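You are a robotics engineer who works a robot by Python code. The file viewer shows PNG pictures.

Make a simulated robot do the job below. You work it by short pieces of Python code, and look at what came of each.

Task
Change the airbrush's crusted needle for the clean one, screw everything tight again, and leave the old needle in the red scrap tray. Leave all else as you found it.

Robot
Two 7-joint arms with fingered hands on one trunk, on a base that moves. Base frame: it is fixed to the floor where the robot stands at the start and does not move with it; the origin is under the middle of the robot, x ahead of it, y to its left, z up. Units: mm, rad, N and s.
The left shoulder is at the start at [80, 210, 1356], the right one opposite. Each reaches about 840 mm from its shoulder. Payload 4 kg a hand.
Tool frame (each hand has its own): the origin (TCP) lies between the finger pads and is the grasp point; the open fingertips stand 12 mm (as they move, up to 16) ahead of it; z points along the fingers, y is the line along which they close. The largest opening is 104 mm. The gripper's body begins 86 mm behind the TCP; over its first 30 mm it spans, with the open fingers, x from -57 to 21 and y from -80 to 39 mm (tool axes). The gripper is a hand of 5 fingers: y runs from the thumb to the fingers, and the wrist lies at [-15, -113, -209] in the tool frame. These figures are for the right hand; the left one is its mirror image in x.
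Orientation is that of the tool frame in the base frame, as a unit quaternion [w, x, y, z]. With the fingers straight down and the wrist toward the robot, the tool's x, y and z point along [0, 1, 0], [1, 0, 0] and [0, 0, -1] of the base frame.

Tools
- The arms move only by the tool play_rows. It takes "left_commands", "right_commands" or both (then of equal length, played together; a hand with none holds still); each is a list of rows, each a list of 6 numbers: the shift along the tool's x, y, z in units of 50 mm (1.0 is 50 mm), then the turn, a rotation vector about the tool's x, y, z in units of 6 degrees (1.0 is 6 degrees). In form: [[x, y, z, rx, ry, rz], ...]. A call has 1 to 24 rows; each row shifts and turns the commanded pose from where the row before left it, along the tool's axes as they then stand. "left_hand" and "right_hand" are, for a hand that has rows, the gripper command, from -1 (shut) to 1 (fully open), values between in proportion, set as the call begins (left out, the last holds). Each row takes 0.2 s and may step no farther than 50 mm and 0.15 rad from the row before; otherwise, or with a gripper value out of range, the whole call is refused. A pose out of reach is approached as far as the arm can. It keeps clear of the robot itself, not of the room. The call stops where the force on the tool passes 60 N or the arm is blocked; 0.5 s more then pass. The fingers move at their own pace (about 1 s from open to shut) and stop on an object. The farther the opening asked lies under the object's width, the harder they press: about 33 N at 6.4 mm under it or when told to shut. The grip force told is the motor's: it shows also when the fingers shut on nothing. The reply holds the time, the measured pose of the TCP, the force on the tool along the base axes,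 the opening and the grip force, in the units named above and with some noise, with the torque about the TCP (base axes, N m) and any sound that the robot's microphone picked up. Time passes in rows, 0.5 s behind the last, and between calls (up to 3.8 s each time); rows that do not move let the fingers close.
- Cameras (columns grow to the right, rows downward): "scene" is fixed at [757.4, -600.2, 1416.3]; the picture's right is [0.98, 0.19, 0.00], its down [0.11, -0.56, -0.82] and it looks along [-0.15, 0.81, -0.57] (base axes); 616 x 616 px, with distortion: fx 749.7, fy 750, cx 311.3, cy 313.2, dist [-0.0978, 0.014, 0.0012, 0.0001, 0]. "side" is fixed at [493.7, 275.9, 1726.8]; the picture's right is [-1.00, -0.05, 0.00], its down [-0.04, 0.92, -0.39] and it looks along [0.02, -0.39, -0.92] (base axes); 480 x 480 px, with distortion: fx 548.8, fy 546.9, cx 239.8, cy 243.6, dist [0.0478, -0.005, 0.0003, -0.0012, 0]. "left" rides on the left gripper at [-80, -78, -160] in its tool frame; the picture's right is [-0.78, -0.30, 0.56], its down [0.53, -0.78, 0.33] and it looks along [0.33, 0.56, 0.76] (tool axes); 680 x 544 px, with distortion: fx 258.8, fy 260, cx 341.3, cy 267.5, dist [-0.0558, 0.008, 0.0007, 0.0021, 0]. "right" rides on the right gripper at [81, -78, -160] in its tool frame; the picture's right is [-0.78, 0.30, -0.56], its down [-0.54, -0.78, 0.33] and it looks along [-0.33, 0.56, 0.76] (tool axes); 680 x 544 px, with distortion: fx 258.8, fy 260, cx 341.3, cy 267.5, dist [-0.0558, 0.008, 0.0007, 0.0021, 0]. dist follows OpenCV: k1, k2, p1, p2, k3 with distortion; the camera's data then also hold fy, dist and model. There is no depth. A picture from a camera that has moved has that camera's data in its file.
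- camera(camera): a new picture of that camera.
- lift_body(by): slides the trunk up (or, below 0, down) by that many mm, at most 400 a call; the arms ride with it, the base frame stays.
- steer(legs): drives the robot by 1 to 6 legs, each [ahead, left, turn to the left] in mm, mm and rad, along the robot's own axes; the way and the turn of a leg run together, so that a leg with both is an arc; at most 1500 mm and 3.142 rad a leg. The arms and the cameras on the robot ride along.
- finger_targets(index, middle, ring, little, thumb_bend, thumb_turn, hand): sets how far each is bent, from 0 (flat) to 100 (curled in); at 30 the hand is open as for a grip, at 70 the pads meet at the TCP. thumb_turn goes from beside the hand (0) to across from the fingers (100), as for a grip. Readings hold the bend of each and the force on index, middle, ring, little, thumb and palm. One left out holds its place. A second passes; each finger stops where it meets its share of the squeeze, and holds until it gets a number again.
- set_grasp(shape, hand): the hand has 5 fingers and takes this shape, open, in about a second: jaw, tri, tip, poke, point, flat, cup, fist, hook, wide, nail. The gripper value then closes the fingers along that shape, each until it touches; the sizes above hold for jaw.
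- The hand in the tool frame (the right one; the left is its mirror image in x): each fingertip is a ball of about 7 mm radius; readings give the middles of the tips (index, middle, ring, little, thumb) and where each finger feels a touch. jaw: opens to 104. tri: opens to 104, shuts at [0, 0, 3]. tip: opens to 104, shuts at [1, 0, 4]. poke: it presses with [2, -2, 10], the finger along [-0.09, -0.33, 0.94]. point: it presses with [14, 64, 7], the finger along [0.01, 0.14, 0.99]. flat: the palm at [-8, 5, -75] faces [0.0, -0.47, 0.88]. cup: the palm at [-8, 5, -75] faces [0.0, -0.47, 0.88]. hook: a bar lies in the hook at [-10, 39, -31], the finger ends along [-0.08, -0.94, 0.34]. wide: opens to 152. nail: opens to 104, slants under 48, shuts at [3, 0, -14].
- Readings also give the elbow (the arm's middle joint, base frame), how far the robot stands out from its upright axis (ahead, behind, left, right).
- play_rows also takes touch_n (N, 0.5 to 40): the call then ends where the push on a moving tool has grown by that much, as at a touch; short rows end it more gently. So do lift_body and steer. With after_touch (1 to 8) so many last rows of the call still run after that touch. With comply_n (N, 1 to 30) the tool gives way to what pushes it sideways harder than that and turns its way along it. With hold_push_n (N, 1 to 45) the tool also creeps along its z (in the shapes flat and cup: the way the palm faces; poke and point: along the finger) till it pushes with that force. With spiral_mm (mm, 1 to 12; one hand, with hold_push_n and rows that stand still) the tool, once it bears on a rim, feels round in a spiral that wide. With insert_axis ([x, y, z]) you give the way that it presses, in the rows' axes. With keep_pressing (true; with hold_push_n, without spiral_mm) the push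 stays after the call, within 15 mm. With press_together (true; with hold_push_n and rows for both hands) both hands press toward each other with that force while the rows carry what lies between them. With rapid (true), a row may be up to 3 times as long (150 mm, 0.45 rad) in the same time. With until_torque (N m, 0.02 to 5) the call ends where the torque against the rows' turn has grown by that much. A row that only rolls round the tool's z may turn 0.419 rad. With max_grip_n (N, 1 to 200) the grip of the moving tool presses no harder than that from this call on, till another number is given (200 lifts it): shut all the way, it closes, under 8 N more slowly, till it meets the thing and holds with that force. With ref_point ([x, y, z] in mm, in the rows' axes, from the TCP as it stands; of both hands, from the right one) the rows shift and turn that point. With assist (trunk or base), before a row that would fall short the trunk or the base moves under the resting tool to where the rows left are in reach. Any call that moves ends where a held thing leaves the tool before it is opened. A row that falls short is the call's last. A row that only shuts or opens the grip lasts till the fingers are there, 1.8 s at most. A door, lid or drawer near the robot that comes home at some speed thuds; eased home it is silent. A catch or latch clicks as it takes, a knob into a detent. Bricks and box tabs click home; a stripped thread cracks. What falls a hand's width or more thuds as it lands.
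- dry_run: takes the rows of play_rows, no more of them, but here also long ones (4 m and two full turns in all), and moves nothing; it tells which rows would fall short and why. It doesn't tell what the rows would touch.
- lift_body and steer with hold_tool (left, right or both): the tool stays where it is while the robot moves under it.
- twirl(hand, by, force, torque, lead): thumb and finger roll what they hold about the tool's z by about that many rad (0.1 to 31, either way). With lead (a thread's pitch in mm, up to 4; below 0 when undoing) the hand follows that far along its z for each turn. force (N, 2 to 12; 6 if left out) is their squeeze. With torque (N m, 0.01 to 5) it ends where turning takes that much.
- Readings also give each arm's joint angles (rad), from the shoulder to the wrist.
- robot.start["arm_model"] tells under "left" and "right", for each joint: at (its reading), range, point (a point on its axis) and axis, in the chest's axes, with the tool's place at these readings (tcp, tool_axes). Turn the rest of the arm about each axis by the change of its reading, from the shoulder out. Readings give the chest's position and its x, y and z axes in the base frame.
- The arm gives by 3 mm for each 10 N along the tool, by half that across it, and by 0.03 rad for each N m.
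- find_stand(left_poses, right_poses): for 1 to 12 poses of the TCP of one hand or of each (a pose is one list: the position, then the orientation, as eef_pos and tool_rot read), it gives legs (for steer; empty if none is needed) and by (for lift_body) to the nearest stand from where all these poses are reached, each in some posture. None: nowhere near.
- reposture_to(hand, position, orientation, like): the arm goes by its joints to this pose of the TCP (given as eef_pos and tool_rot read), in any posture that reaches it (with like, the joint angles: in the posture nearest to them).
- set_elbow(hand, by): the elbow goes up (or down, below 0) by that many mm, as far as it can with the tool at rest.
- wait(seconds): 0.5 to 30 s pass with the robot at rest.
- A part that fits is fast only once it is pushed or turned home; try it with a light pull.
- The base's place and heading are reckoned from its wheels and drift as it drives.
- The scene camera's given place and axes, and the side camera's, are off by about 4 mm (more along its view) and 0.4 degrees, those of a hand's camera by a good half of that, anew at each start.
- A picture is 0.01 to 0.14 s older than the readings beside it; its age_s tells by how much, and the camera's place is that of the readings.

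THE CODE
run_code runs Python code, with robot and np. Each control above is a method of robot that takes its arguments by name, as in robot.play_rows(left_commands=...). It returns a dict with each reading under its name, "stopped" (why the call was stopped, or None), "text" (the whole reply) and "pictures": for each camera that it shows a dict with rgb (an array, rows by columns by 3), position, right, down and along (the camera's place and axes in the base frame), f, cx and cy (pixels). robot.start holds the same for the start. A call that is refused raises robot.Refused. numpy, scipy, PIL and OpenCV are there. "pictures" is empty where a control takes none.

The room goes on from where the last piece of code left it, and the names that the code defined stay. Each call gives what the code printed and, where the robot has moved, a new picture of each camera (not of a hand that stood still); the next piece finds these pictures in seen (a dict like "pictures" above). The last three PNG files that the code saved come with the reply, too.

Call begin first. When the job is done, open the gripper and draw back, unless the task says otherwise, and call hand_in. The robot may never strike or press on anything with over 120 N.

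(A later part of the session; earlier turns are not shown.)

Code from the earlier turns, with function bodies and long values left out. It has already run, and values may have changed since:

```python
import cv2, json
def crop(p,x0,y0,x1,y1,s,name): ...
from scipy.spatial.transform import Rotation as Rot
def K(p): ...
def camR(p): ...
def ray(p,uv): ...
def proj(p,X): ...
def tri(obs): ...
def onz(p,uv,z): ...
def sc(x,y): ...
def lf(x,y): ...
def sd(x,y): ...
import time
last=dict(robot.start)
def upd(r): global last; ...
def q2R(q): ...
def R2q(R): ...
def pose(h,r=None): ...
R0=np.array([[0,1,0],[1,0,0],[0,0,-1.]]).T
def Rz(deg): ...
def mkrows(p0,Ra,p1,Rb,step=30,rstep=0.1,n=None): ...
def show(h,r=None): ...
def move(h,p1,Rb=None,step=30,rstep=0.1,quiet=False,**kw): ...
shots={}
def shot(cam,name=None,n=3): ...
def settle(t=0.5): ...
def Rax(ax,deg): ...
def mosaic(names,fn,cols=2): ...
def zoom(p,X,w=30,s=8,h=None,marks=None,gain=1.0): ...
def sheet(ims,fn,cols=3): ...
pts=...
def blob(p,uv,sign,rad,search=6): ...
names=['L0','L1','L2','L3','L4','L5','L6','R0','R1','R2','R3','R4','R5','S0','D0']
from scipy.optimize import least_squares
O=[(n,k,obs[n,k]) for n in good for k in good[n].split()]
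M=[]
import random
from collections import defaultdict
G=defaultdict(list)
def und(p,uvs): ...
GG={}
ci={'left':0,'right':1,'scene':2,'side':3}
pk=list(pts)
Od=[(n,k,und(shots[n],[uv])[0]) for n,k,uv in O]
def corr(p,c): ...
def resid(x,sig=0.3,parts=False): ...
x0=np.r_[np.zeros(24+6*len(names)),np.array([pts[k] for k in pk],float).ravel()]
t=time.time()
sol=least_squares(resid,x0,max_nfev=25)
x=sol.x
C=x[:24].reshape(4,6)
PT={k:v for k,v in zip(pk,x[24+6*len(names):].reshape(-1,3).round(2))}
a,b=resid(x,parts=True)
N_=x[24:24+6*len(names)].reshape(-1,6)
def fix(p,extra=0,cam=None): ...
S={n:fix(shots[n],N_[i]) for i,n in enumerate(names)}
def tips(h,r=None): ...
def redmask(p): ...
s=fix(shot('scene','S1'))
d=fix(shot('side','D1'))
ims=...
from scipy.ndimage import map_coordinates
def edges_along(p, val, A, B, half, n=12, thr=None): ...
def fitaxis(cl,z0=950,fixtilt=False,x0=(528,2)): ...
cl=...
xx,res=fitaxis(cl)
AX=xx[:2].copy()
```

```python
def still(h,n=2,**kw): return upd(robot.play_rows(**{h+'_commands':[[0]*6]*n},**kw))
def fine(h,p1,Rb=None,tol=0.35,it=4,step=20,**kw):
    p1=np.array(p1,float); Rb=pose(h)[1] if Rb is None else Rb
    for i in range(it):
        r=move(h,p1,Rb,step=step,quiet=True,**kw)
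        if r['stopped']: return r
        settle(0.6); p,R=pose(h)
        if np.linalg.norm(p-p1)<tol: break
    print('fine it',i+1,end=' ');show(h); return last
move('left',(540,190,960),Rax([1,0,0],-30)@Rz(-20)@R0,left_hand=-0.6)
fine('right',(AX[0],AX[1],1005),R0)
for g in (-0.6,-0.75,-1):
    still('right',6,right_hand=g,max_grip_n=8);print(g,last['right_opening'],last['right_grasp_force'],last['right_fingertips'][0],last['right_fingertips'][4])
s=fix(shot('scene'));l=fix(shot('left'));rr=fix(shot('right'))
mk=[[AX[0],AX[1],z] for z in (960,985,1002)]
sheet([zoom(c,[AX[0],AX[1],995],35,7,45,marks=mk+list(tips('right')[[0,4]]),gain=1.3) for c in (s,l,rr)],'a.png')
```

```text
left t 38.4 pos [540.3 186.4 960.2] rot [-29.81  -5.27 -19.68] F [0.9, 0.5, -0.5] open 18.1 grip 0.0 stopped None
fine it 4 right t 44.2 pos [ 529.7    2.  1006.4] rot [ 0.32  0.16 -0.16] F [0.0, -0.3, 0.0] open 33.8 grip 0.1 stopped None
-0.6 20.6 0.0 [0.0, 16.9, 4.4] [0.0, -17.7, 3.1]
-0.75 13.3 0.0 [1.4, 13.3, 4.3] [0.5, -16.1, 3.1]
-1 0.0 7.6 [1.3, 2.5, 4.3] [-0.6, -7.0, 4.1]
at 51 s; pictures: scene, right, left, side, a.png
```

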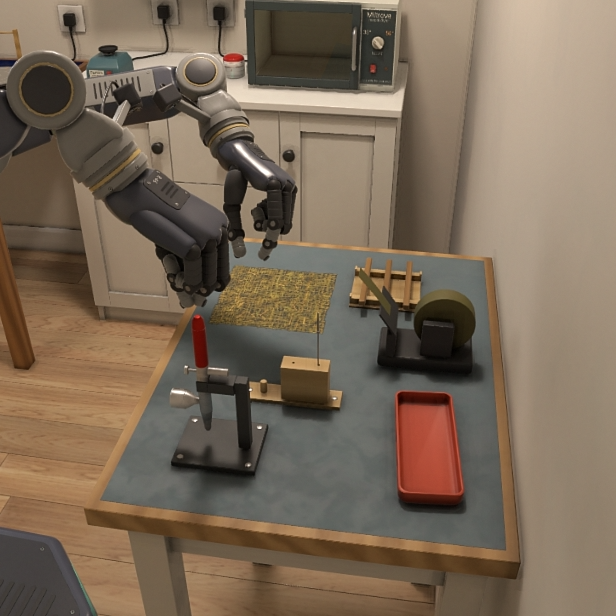

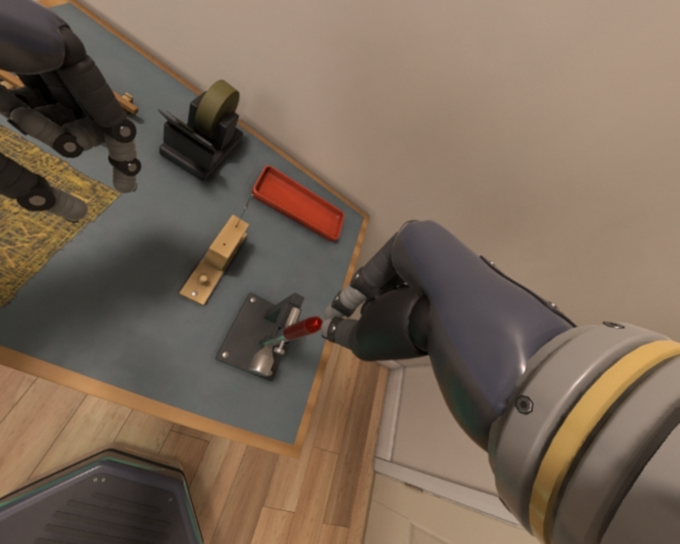

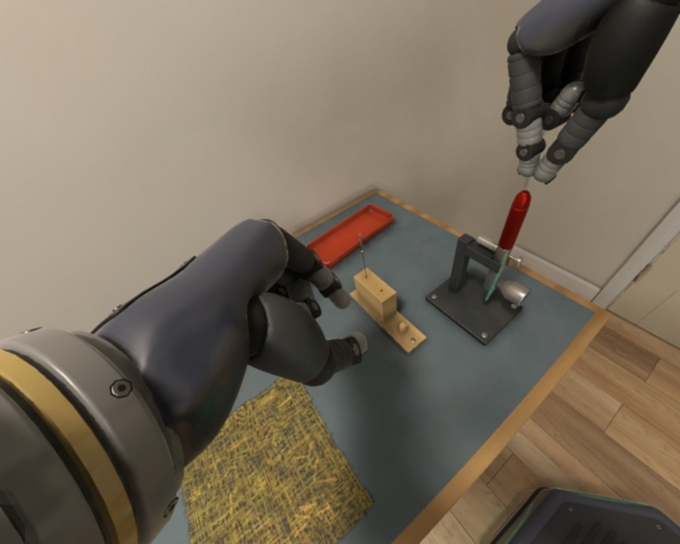

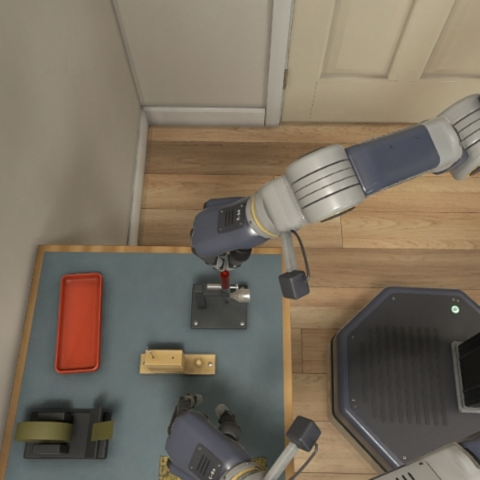

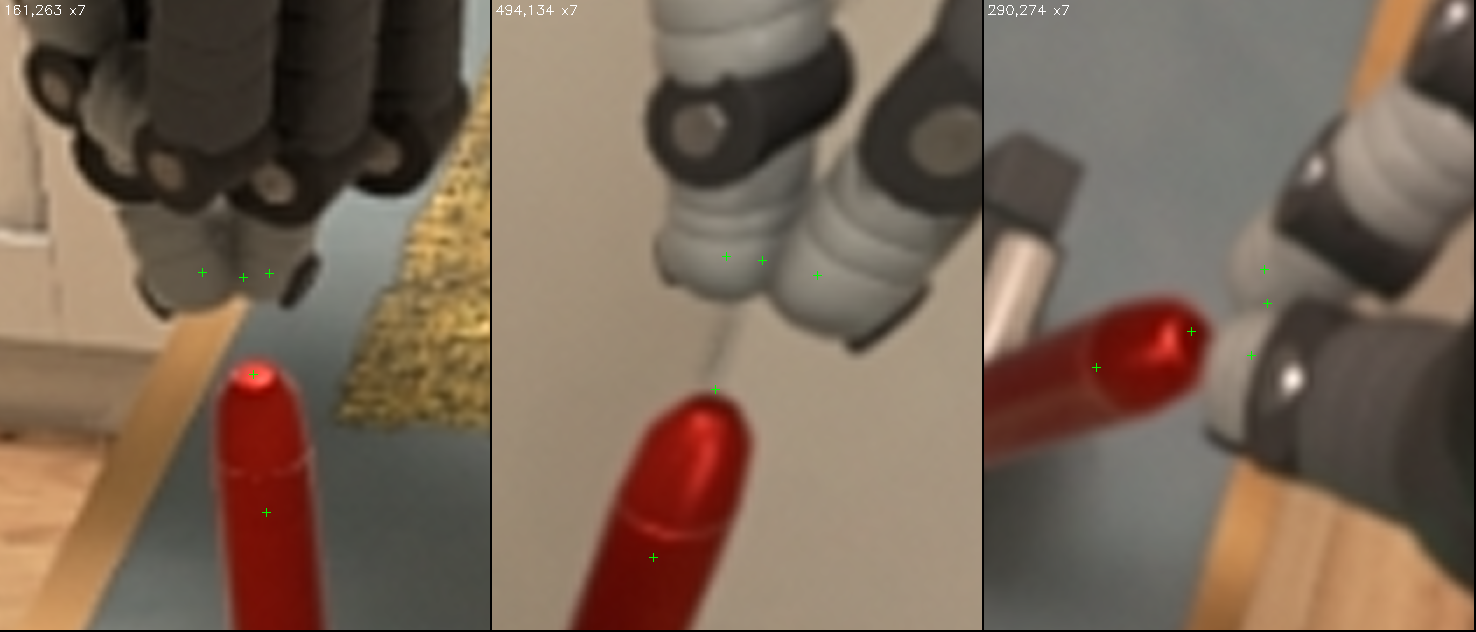

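```python
def rel(h,d,n=1,tail=0,**kw):
    p,R=pose(h); row=list(map(float,np.r_[R.T@np.array(d,float)/n/50,0,0,0]))
    return upd(robot.play_rows(**{h+'_commands':[row]*n+[[0]*6]*tail},**kw))
still('right',4,right_hand=-0.45,max_grip_n=200)
p0=pose('right')[0];print(p0)
for d in [(0,0,0),(0,0,0),(.5,0,0),(.5,0,0),(.5,0,0),(-.5,0,0),(-.5,0,0),(-.5,0,0),(0,.5,0),(0,.5,0),(0,-1,0),(0,0,3),(0,0,3),(0,0,-3),(0,0,-3),(0,0,0)]:
    rel('right',d); a=pose('right')[0]-p0; settle(.8); print(d,a.round(1),(pose('right')[0]-p0).round(1),last['right_tool_rot'],last['chest position'],last['left_eef_pos'])
```

```text
[ 529.7    2.  1006.3]
(0, 0, 0) [0. 0. 0.] [0. 0. 0.] [-0.003, 0.708, 0.706, 0.001] [3.5, 0.8, 1355.1] [540.7, 186.8, 960.2]
(0, 0, 0) [0. 0. 0.] [0. 0. 0.] [-0.003, 0.708, 0.706, 0.001] [3.5, 0.8, 1355.1] [540.7, 186.8, 960.3]
(0.5, 0, 0) [0. 0. 0.] [0. 0. 0.] [-0.003, 0.708, 0.706, 0.001] [3.5, 0.8, 1355.1] [540.7, 186.8, 960.3]
(0.5, 0, 0) [0. 0. 0.] [0. 0. 0.] [-0.003, 0.708, 0.706, 0.001] [3.5, 0.8, 1355.1] [540.7, 186.8, 960.3]
(0.5, 0, 0) [0. 0. 0.] [0. 0. 0.] [-0.003, 0.708, 0.706, 0.001] [3.5, 0.8, 1355.1] [540.7, 186.8, 960.3]
(-0.5, 0, 0) [0. 0. 0.] [0. 0. 0.] [-0.003, 0.708, 0.706, 0.001] [3.5, 0.8, 1355.1] [540.7, 186.8, 960.3]
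(-0.5, 0, 0) [-0.7  0.8 -1.4] [-0.7  0.8 -1.3] [-0.003, 0.708, 0.706, 0.001] [3.5, 0.8, 1355.1] [540.7, 186.8, 960.3]
(-0.5, 0, 0) [-0.7  0.8 -1.3] [-0.7  0.8 -1.3] [-0.003, 0.708, 0.706, 0.001] [3.5, 0.8, 1355.1] [540.7, 186.8, 960.3]
(0, 0.5, 0) [-0.7  0.8 -1.3] [-0.7  0.8 -1.3] [-0.003, 0.708, 0.706, 0.001] [3.5, 0.8, 1355.1] [540.7, 186.8, 960.3]
(0, 0.5, 0) [-1.2  1.3 -0.4] [-1.3  1.3 -0.5] [-0.003, 0.708, 0.706, 0.001] [3.5, 0.8, 1355.1] [540.7, 186.8, 960.3]
(0, -1, 0) [-1.3  1.3 -0.5] [-1.3  1.3 -0.5] [-0.003, 0.708, 0.706, 0.001] [3.5, 0.8, 1355.1] [540.7, 186.8, 960.3]
(0, 0, 3) [-2.9  0.4  2.9] [-2.8  0.6  2.9] [-0.003, 0.708, 0.706, 0.001] [3.5, 0.8, 1355.1] [540.7, 186.8, 960.3]
(0, 0, 3) [-4.   0.   5.6] [-3.9  0.1  5.5] [-0.003, 0.708, 0.706, 0.001] [3.5, 0.7, 1355.1] [540.7, 186.8, 960.3]
(0, 0, -3) [-2.7  0.   2.8] [-2.8 -0.1  2.8] [-0.003, 0.708, 0.706, 0.001] [3.5, 0.8, 1355.1] [540.7, 186.8, 960.3]
(0, 0, -3) [-2.6 -1.3 -0.5] [-2.8 -1.3 -0.5] [-0.003, 0.708, 0.706, 0.001] [3.5, 0.8, 1355.1] [540.7, 186.8, 960.3]
(0, 0, 0) [-2.8 -1.3 -0.5] [-2.8 -1.3 -0.5] [-0.003, 0.708, 0.706, 0.001] [3.5, 0.8, 1355.1] [540.7, 186.8, 960.3]
at 73 s; pictures: scene, right, side
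```

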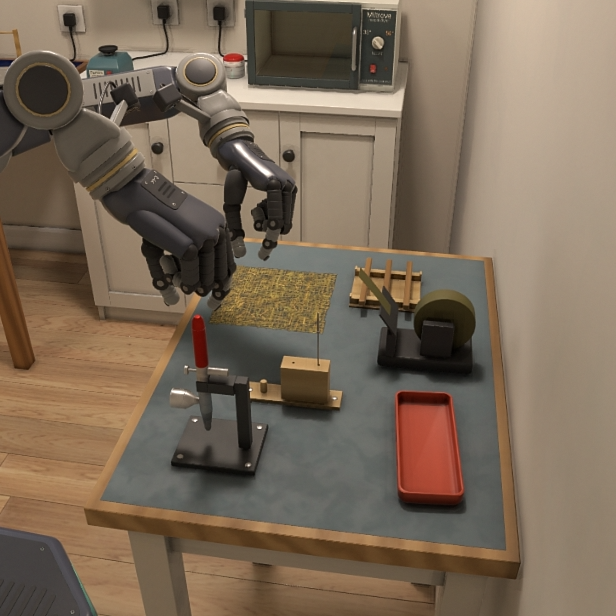

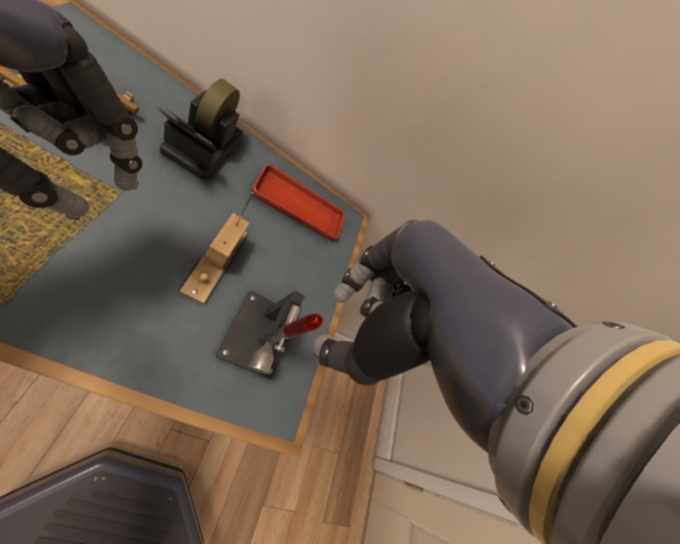

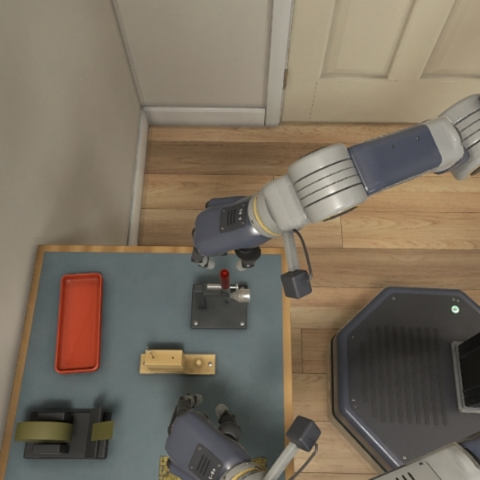

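```python
def track(p0,p1,uv,w=12,init=(0,0)):
    g0=p0['rgbf'].mean(2).astype(np.float32);g1=p1['rgbf'].mean(2).astype(np.float32)
    yy,xx=np.mgrid[-w:w+1,-w:w+1];wt=np.exp(-(xx**2+yy**2)/(2*(w*.6)**2))
    a=map_coordinates(g0,[yy+uv[1],xx+uv[0]],order=1)
    def f(x): return ((map_coordinates(g1,[yy+uv[1]+x[1],xx+uv[0]+x[0]],order=1)*x[2]+x[3]-a)*wt).ravel()
    s=least_squares(f,[init[0]+.01,init[1]+.01,1,0],diff_step=None,x_scale=[1,1,.1,10]);return s.x[:2]
def views(cs=('scene','left','side'),n=2): return [fix(shot(c,n=n)) for c in cs]
V0=views();X0=tips('right')[4]+[-3,0,14];p0=pose('right')[0]
for v in V0[1:2]: v['pos0']=v['position']
def truemove(V0,V,X0,guess):
    ob=[]
    for a,b in zip(V0,V):
        uv=proj(a,X0);ob.append((a,uv+track(a,b,uv,10,proj(a,X0+guess)-uv)))
    A=np.zeros((3,3));bb=np.zeros(3)
    for p,uv in ob:
        o,d=ray(p,uv);Mx=np.eye(3)-np.outer(d,d);A+=Mx;bb+=Mx@o
    return np.linalg.solve(A,bb)-X0
cum=np.zeros(3)
for d in [(0,0,0),(.5,0,0),(.5,0,0),(.5,0,0),(.5,0,0),(.5,0,0),(-.5,0,0),(-.5,0,0),(-.5,0,0),(0,.5,0),(0,.5,0),(0,.5,0),(0,-1,0),(0,0,3),(0,0,3),(0,0,-3),(0,0,-3),(1.5,0,0),(0,1.5,0),(-1.5,-1.5,0)]:
    rel('right',d,tail=2);cum+=d; g=pose('right')[0]-p0
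    print(d,'cum',cum,'read',g.round(1),'true',truemove(V0[:2],views(('scene','left')),X0,g).round(2))
```

```text
(0, 0, 0) cum [0. 0. 0.] read [0.1 0.  0. ] true [ 0.05 -0.01 -0.01]
(0.5, 0, 0) cum [0.5 0.  0. ] read [2.8 1.3 1.6] true [1.25 0.68 0.43]
(0.5, 0, 0) cum [1. 0. 0.] read [2.8 1.2 1.7] true [1.22 0.81 0.5 ]
(0.5, 0, 0) cum [1.5 0.  0. ] read [ 3.2  1.  -0.3] true [ 2.51  0.97 -0.34]
(0.5, 0, 0) cum [2. 0. 0.] read [ 3.4  1.4 -0.8] true [ 2.74  1.18 -0.65]
(0.5, 0, 0) cum [2.5 0.  0. ] read [ 3.4  1.4 -0.8] true [ 2.75  1.17 -0.66]
(-0.5, 0, 0) cum [2. 0. 0.] read [1.9 1.  0.1] true [ 1.82  1.47 -0.17]
(-0.5, 0, 0) cum [1.5 0.  0. ] read [1.7 1.9 1.5] true [2.14 1.02 0.21]
(-0.5, 0, 0) cum [1. 0. 0.] read [1.7 2.  1.5] true [2.17 1.1  0.36]
(0, 0.5, 0) cum [1.  0.5 0. ] read [1.7 2.  1.5] true [2.06 1.54 0.61]
(0, 0.5, 0) cum [1. 1. 0.] read [1.7 2.  1.5] true [2.   1.66 0.54]
(0, 0.5, 0) cum [1.  1.5 0. ] read [2.8 3.8 1.8] true [2.14 2.75 0.68]
(0, -1, 0) cum [1.  0.5 0. ] read [ 2.4  2.5 -0.7] true [ 2.31  2.21 -0.23]
(0, 0, 3) cum [1.  0.5 3. ] read [2.3 1.5 3.3] true [1.66 1.34 3.15]
(0, 0, 3) cum [1.  0.5 6. ] read [1.8 2.3 6.6] true [2.25 0.99 5.98]
(0, 0, -3) cum [1.  0.5 3. ] read [3.4 1.2 4. ] true [2.72 1.41 3.15]
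(0, 0, -3) cum [1.  0.5 0. ] read [ 2.5  2.3 -0.7] true [ 1.66  2.07 -0.28]
(1.5, 0, 0) cum [2.5 0.5 0. ] read [4.5 2.4 1.1] true [4.42 1.78 0.39]
(0, 1.5, 0) cum [2.5 2.  0. ] read [ 4.1  4.8 -1.2] true [ 2.7   4.4  -0.55]
(-1.5, -1.5, 0) cum [1.  0.5 0. ] read [2.  3.8 0.3] true [ 2.2   2.75 -0.08]
at 88 s; pictures: scene, side
```

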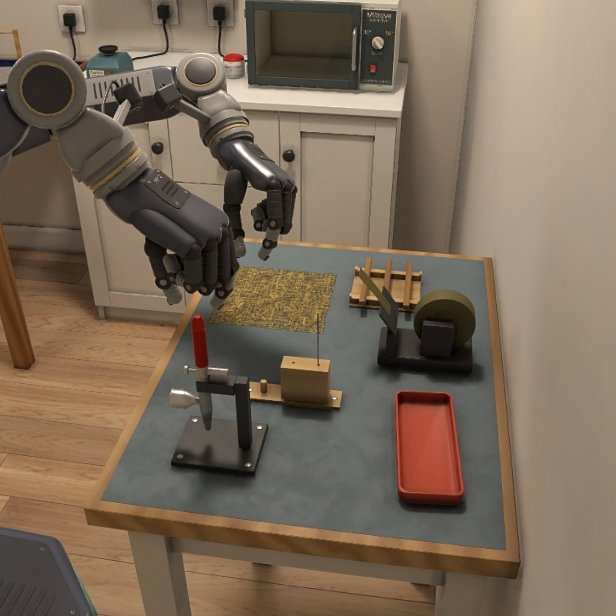

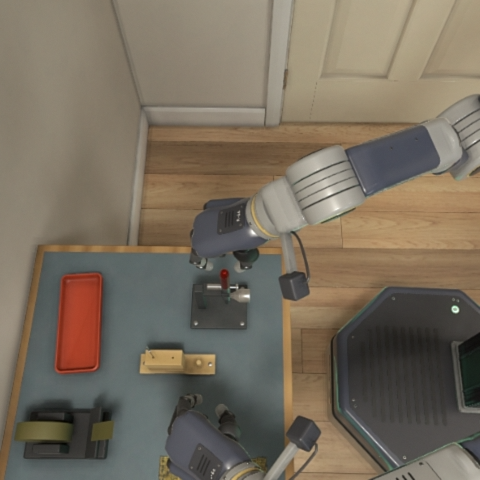

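```python
rel('right',(0.4,-1.5,-44),n=8,tail=2,touch_n=4);show('right')
def look(X,w=35,s=7,h=45,marks=(),cs=('scene','left','right'),fn='a.png',gain=1.3,n=3):
    global V
    V=views(cs,n); sheet([zoom(c,X,w,s,h,marks=list(marks),gain=gain) for c in V],fn,len(cs)); return V
look([AX[0],AX[1],960],marks=[[AX[0],AX[1],z] for z in (920,959,985)]+list(tips('right')[[0,4]]));print(tips('right')[[0,4]])
```

```text
right t 89.9 pos [ 5.305e+02 -7.000e-01  9.607e+02] rot [ 0.32  0.16 -0.16] F [-0.4, 0.5, 0.1] open 27.2 grip 0.1 stopped None
[[ 5.51590811e+02 -3.39145352e-01  9.57042477e+02]
 [ 5.07493135e+02 -4.19838753e-01  9.58066432e+02]]
at 90 s; pictures: scene, right, side, a.png
```

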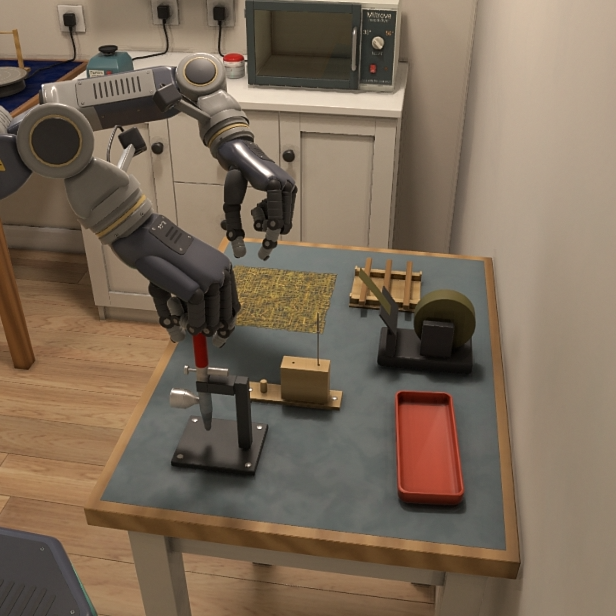

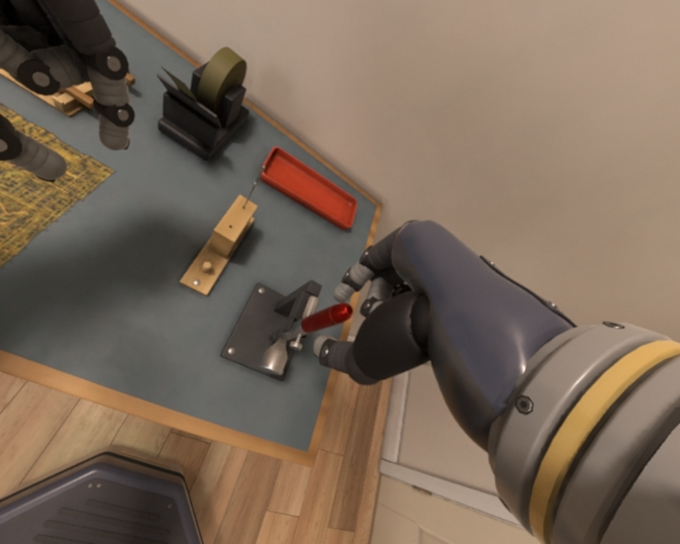

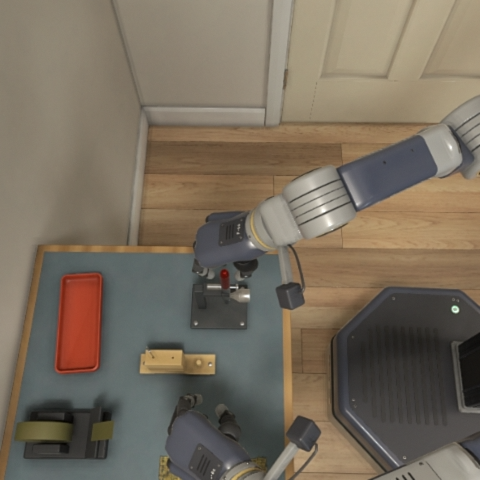

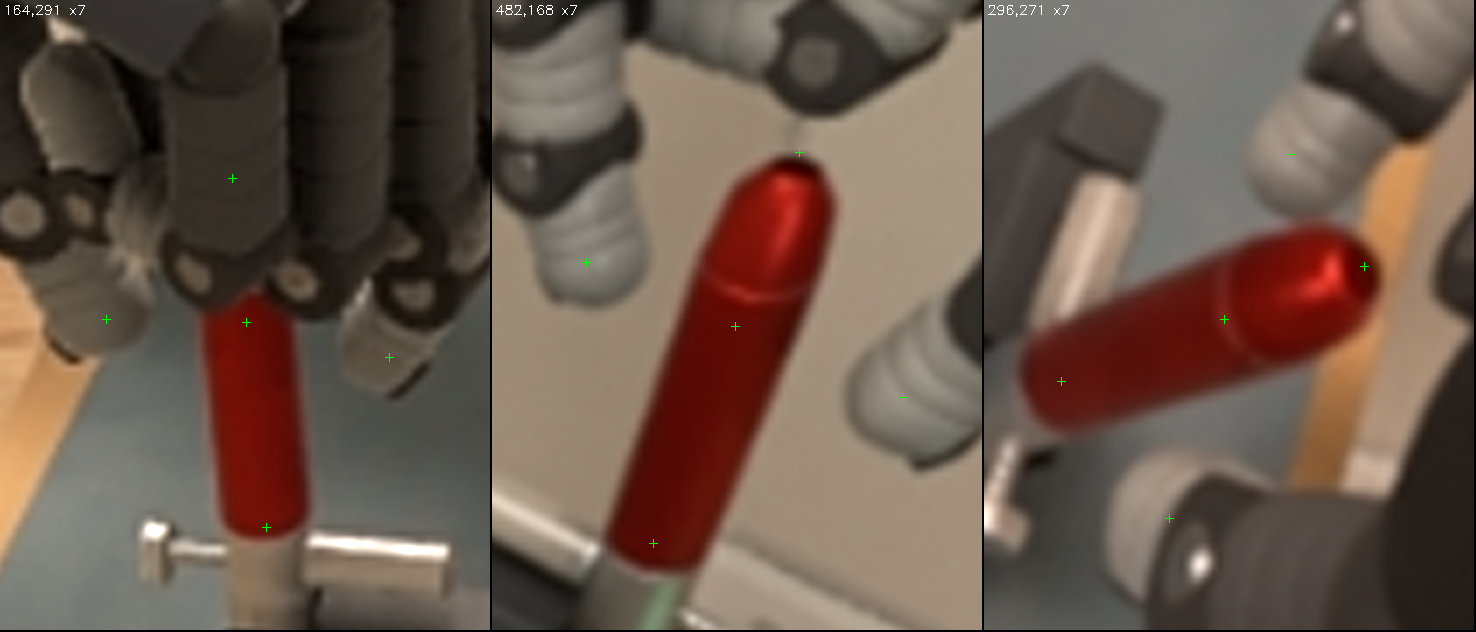

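```python
np.set_printoptions(suppress=True,precision=2,linewidth=160)
rel('right',(0,1.4,0),tail=3);show('right')
r=still('right',10,right_hand=-1,max_grip_n=6);show('right');print(r['text'])
look([AX[0],AX[1],960],marks=[[AX[0],AX[1],z] for z in (920,959,985)]+list(tips('right')[[0,4]]));print(tips('right')[[0,4]])
```

```text
right t 90.8 pos [528.7   0.8 963. ] rot [ 0.32  0.16 -0.16] F [-0.5, -0.1, 0.2] open 27.2 grip 0.0 stopped None
right t 93.8 pos [528.5   0.3 963. ] rot [ 0.32  0.16 -0.16] F [-0.5, -2.0, -0.6] open 7.5 grip 3.0 stopped None
time: 93.8
left_eef_pos: [540.6, 186.6, 960.3]
left_tool_rot: [0.212, 0.792, 0.553, -0.147]
left_contact_force: [0.5, 1.0, -0.8]
left_mean force: [0.01, 0.09, 0.16]
left_torque: [0.02, -0.01, 0.03]
left_opening: 19.8
left_grasp_force: 0.0
left_shape: tip
left_bend: [62.0, 93.0, 95.0, 96.0, 62.0, 100.0]
left_finger forces: [0.0, 0.0, 0.0, 0.1, 0.0, 0.0]
left_fingertips: [[-0.1, 17.0, 4.0], [8.6, -4.3, -47.3], [25.7, -7.6, -55.0], [35.4, -8.5, -62.2], [-0.1, -19.0, 2.3]]
left_joint angles: [0.183, 0.347, 0.222, 1.328, 0.813, -1.33, -0.651]
left_elbow: [164.9, 220.1, 1065.1]
right_eef_pos: [528.5, 0.3, 963.0]
right_tool_rot: [-0.003, 0.708, 0.706, 0.001]
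right_contact_force: [-0.5, -2.0, -0.6]
right_mean force: [-0.58, -0.93, -0.07]
right_torque: [-0.04, 0.01, 0.02]
right_opening: 7.5
right_grasp_force: 3.0
right_shape: tip
right_bend: [65.0, 97.0, 99.0, 100.0, 67.0, 100.0]
right_finger forces: [3.0, 0.0, 0.0, 0.0, 3.6, 0.0]
right_fingertips: [[1.4, 11.7, 3.6], [-8.7, -3.3, -52.7], [-23.5, -6.2, -61.4], [-36.9, -6.7, -68.3], [0.1, -12.7, 2.8]]
right_touch: [[2.9, 7.6, 3.7], -, -, -, [1.8, -7.8, 3.0]]
right_joint angles: [-0.344, 0.426, -0.257, 1.424, -0.253, -1.3, 0.613]
right_elbow: [182.2, -178.6, 1073.1]
right joints allow a turn about the tool's z of: [1.92, -2.443]
trunk travel left (down, up): [-731.0, 109.0]
robot x, y, heading: [0.2, -0.9, 0.002]
stands out: [588.0, 270.0, 399.0, 292.0]
chest position: [3.3, 0.5, 1355.1]
chest axes: [[1.0, 0.0, -0.0023], [0.0, 1.0, -0.0004], [0.0023, 0.0004, 1.0]]
[[540.19   1.69 959.37]
 [515.79   0.45 960.24]]
at 94 s; pictures: scene, right, side, a.png
```

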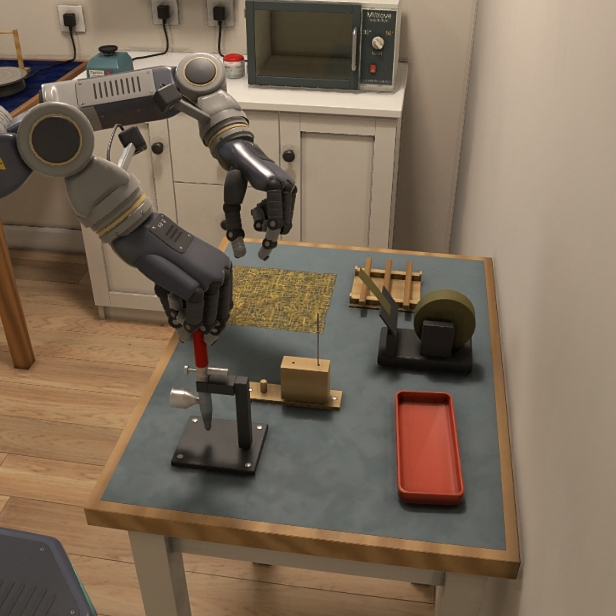

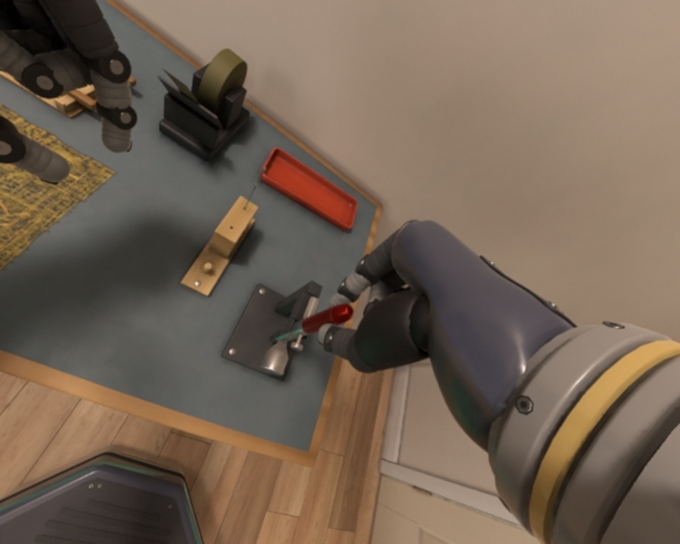

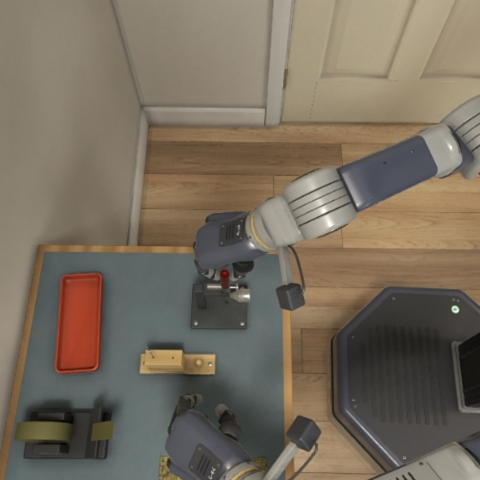

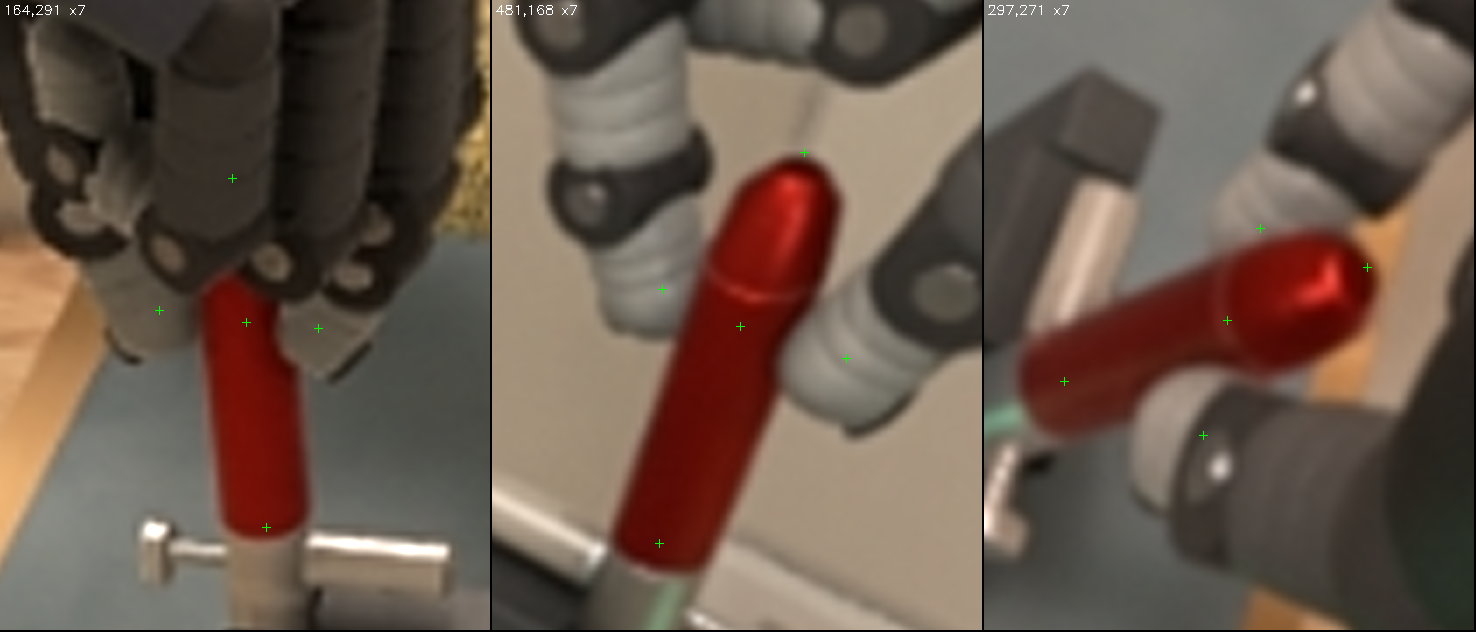

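```python
def grip_info(h,n=4):
    T=[];Fm=[];ft=[];ps=[]
    for i in range(n):
        r=settle(.5);Fm.append(r[h+'_mean force'] if h+'_mean force' in r else r[h+'_contact_force']);T.append(r.get(h+'_touch'));ft.append(r[h+'_fingertips'])
    print(h,'pos',pose(h)[0],'F',np.mean(Fm,0),'open',r[h+'_opening'],'ff',r[h+'_finger forces'],'tips',np.mean(ft,0)[[0,4]].round(1).tolist(),'touch',T[-1])
still('right',4,right_hand=-0.6)
rel('right',(0.3,2.0,0),tail=2);show('right')
r=still('right',10,right_hand=-1,max_grip_n=8);grip_info('right')
look([AX[0],AX[1],960],marks=[[AX[0],AX[1],z] for z in (920,959,985)]+list(tips('right')[[0,4]]));
```

```text
right t 96.3 pos [530.6   4.3 963.3] rot [ 0.32  0.16 -0.16] F [0.5, 0.5, -0.1] open 18.5 grip 0.1 stopped None
right pos [530.5   4.4 963.1] F [-0.16  1.04  0.03] open 7.1 ff [4.0, 0.0, 0.0, 0.0, 4.4, 0.1] tips [[1.2, 11.7, 4.4], [0.5, -13.5, 4.3]] touch [[-1.3, 7.3, 4.1], None, None, None, [-1.2, -7.4, 4.1]]
at 101 s; pictures: scene, right, side, a.png
```

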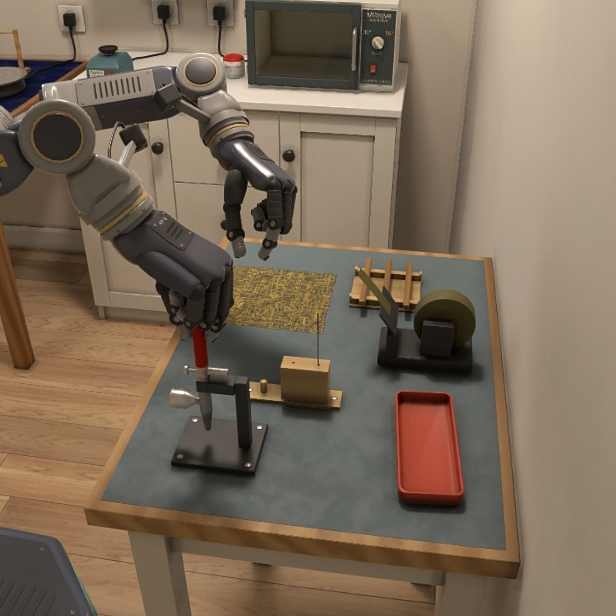

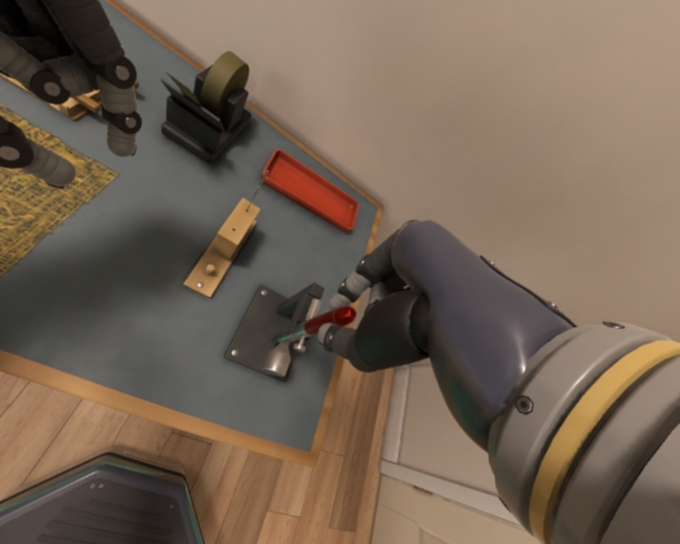

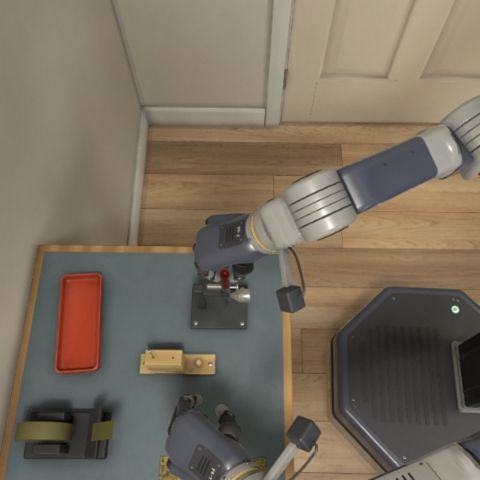

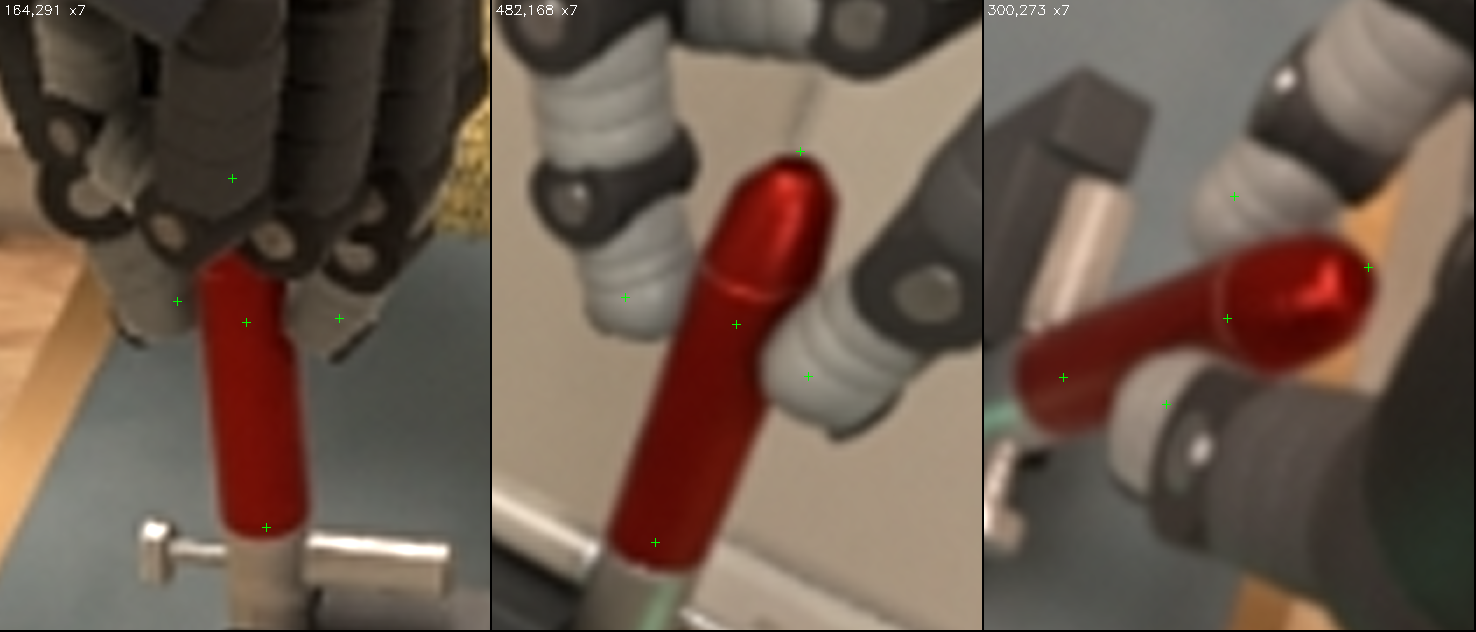

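```python
still('right',4,right_hand=-0.6)
rel('right',(0,-1.2,0),tail=2);show('right')
r=still('right',10,right_hand=-1,max_grip_n=8);grip_info('right',2)
```

```text
right t 103.8 pos [529.8   3.  962.6] rot [ 0.32  0.16 -0.16] F [-0.3, -0.5, -0.9] open 20.5 grip 0.2 stopped None
right pos [529.7   3.3 962.6] F [0.3  0.41 0.14] open 13.1 ff [2.8, 0.0, 0.0, 0.0, 2.6, 0.0] tips [[1.1, 12.2, 4.1], [-0.2, -14.0, 3.0]] touch [[-0.1, 7.2, 4.4], None, None, None, [-1.3, -7.9, 3.2]]
at 108 s; pictures: scene, right, side
```

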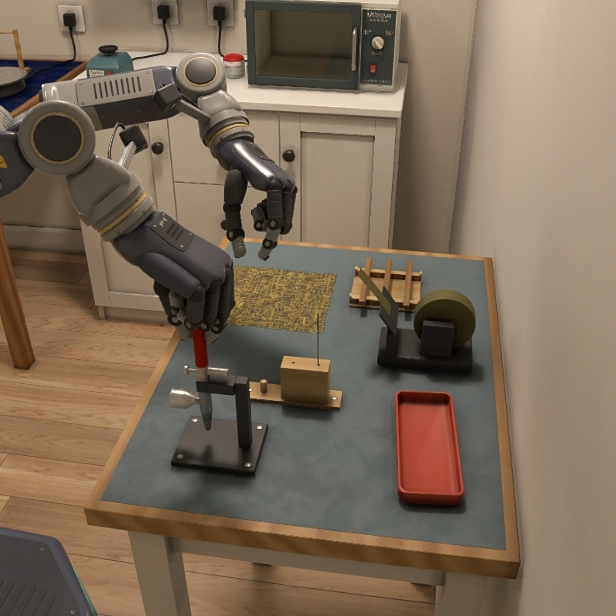

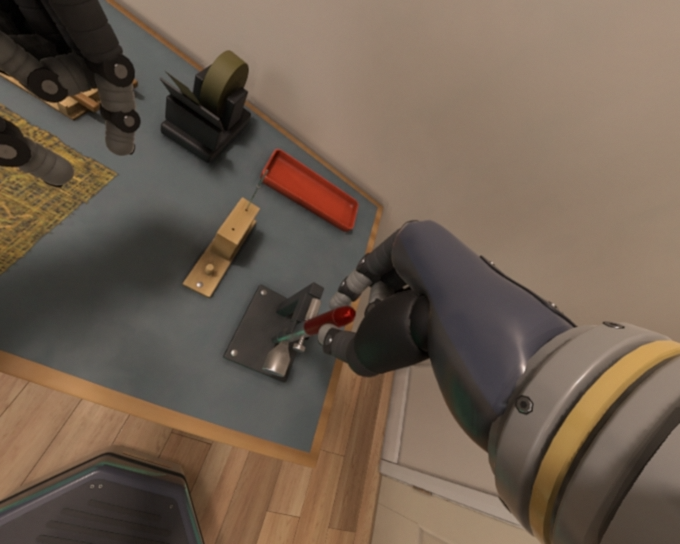

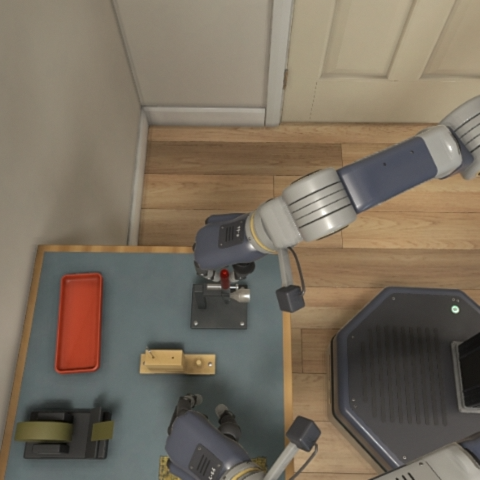

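```python
still('right',3,right_hand=-0.65)
rel('right',(0,-0.6,0),tail=2);show('right')
REF=views(('scene','left'),6)
r=upd(robot.twirl(hand='right',by=-6.3,force=8,lead=-0.75));print(r['text'])
look([AX[0],AX[1],950],marks=[[AX[0],AX[1],z] for z in (920,959,985)]);
for a,b in zip(REF,V): print(track(a,b,proj(a,[AX[0],AX[1],919]),5),track(a,b,proj(a,[AX[0]+25,AX[1],910]),6))
```

```text
right t 109.9 pos [529.7   3.1 962.7] rot [ 0.32  0.16 -0.16] F [-0.1, -0.2, 0.0] open 19.6 grip 0.1 stopped None
time: 137.6
left_eef_pos: [539.9, 187.1, 960.7]
left_tool_rot: [0.212, 0.792, 0.553, -0.147]
left_contact_force: [-1.3, -0.8, 0.1]
left_mean force: [-0.29, -0.1, -0.05]
left_torque: [-0.01, 0.01, -0.02]
left_opening: 19.8
left_grasp_force: 0.0
left_shape: tip
left_bend: [62.0, 93.0, 95.0, 96.0, 62.0, 100.0]
left_finger forces: [0.0, 0.0, 0.1, 0.1, 0.1, 0.0]
left_fingertips: [[-0.1, 17.0, 4.0], [8.6, -4.3, -47.3], [25.7, -7.6, -55.0], [35.4, -8.5, -62.2], [-0.1, -19.0, 2.3]]
left_joint angles: [0.183, 0.347, 0.222, 1.33, 0.813, -1.33, -0.651]
left_elbow: [164.9, 220.1, 1065.1]
right_eef_pos: [535.1, -2.0, 963.9]
right_tool_rot: [0.012, 0.691, 0.723, 0.0]
right_contact_force: [-1.5, -2.0, 0.4]
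right_mean force: [-1.2, -1.41, -0.17]
right_torque: [-0.01, 0.01, 0.0]
right_opening: 3.0
right_grasp_force: 7.4
right_shape: tip
right_bend: [68.0, 100.0, 100.0, 100.0, 65.0, 100.0]
right_finger forces: [7.2, 0.1, 0.1, 0.1, 7.9, 0.0]
right_fingertips: [[0.5, 6.5, 4.3], [-9.1, -1.6, -57.8], [-25.0, -4.8, -65.2], [-37.5, -6.1, -70.5], [-0.1, -15.3, 3.2]]
right_touch: [[2.9, 0.9, 4.6], -, -, -, [1.9, -9.4, 2.6]]
right_joint angles: [-0.346, 0.422, -0.239, 1.428, -0.255, -1.274, 0.546]
right_elbow: [179.9, -181.8, 1073.6]
trunk travel left (down, up): [-731.0, 109.0]
robot x, y, heading: [0.2, -0.9, 0.002]
stands out: [588.0, 270.0, 399.0, 292.0]
chest position: [3.4, 0.4, 1355.1]
chest axes: [[1.0, 0.0, -0.0023], [0.0, 1.0, -0.0003], [0.0023, 0.0003, 1.0]]
fingers rolled: -3.997
strokes: 3
stopped: the grip shut on nothing
[0.01 0.01] [0.01 0.01]
[-0.02  0.07] [0.   0.02]
at 138 s; pictures: scene, right, side, a.png
```

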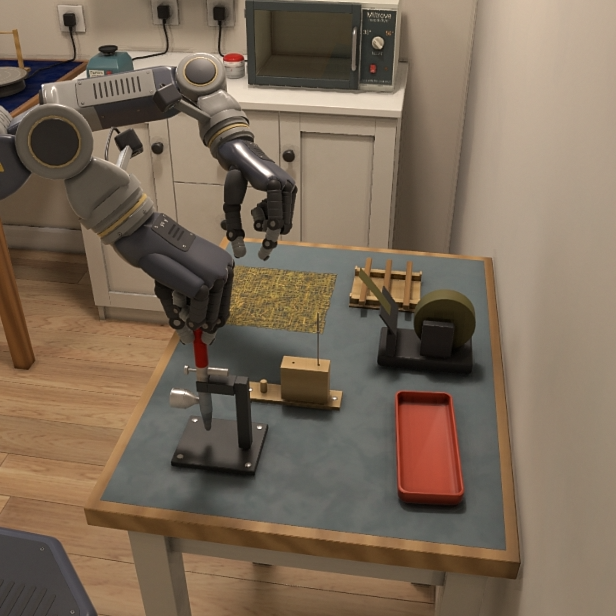

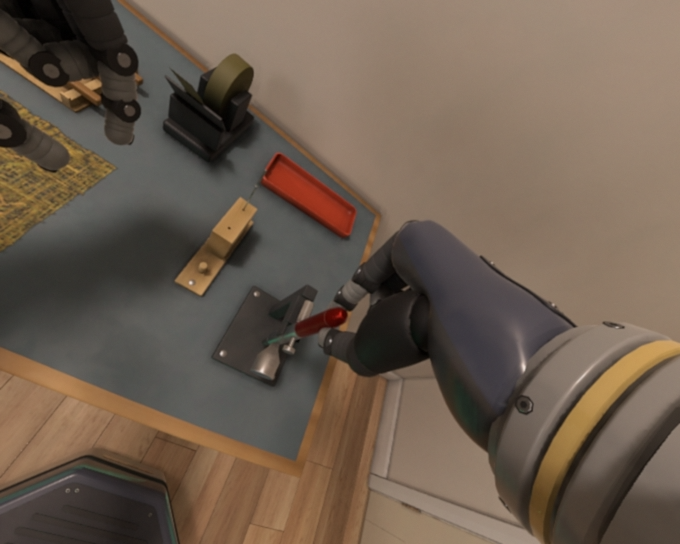

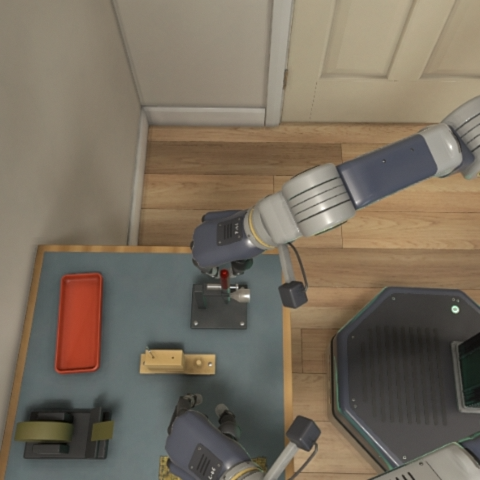

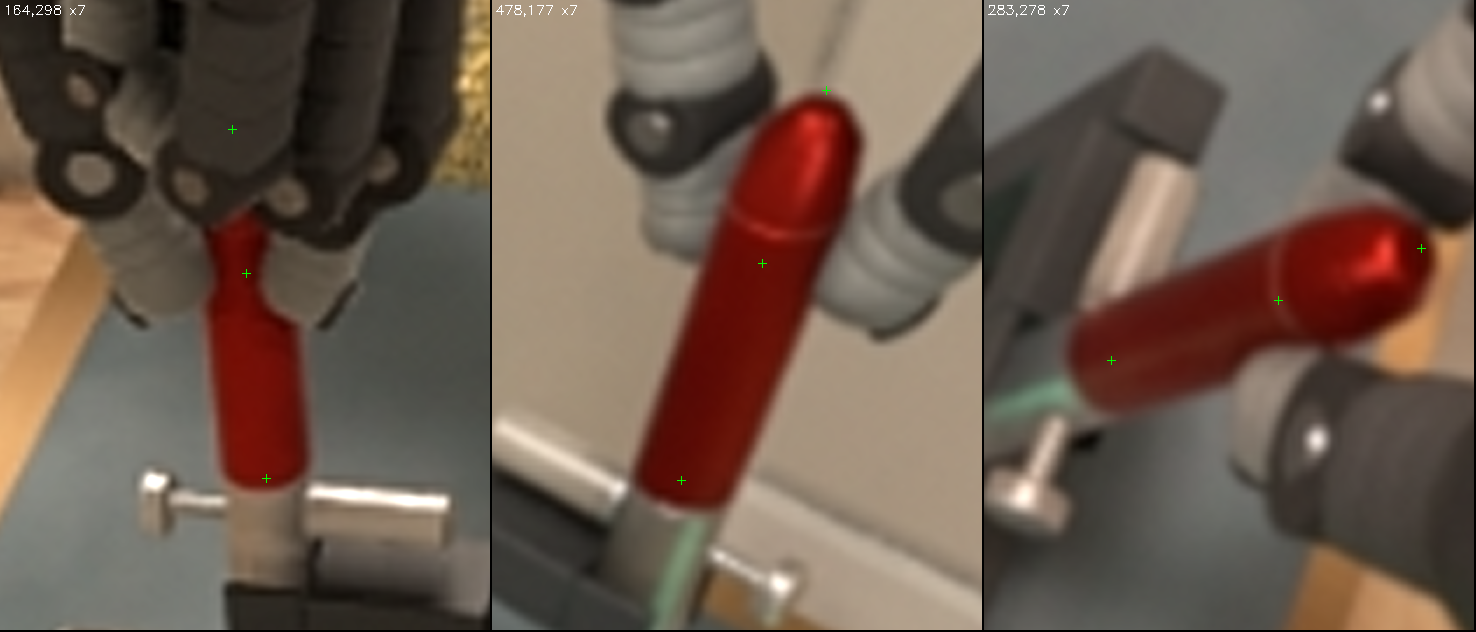

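```python
still('right',5,right_hand=-0.4,max_grip_n=200);show('right')
move('right',(529.8,2.3,962.6),R0);settle();show('right')
V=views(('scene','left'),6)
sheet([zoom(c,[AX[0],AX[1],945],25,9,40,gain=1.6) for c in (REF[1],V[1],REF[0],V[0])],'a.png',4)
for a,b in zip(REF,V): print(track(a,b,proj(a,[AX[0],AX[1],919]),5),track(a,b,proj(a,[AX[0]+25,AX[1],910]),6))
```

```text
right t 140.0 pos [535.1  -2.2 963.7] rot [-0.97 -0.97  2.59] F [-0.3, -0.3, 0.9] open 29.9 grip 0.2 stopped None
right t 140.7 pos [527.3   0.1 963.5] rot [ 0.08 -0.24 -0.16] F [0.5, -1.0, -0.2] open 29.9 grip 0.0 stopped None
right t 141.2 pos [527.5  -0.2 963.4] rot [ 0.08 -0.24 -0.16] F [0.5, 0.3, 0.5] open 29.9 grip 0.0 stopped None
[0.01 0.01] [0.01 0.01]
[0.01 0.01] [0.01 0.01]
at 141 s; pictures: scene, right, side, a.png
```

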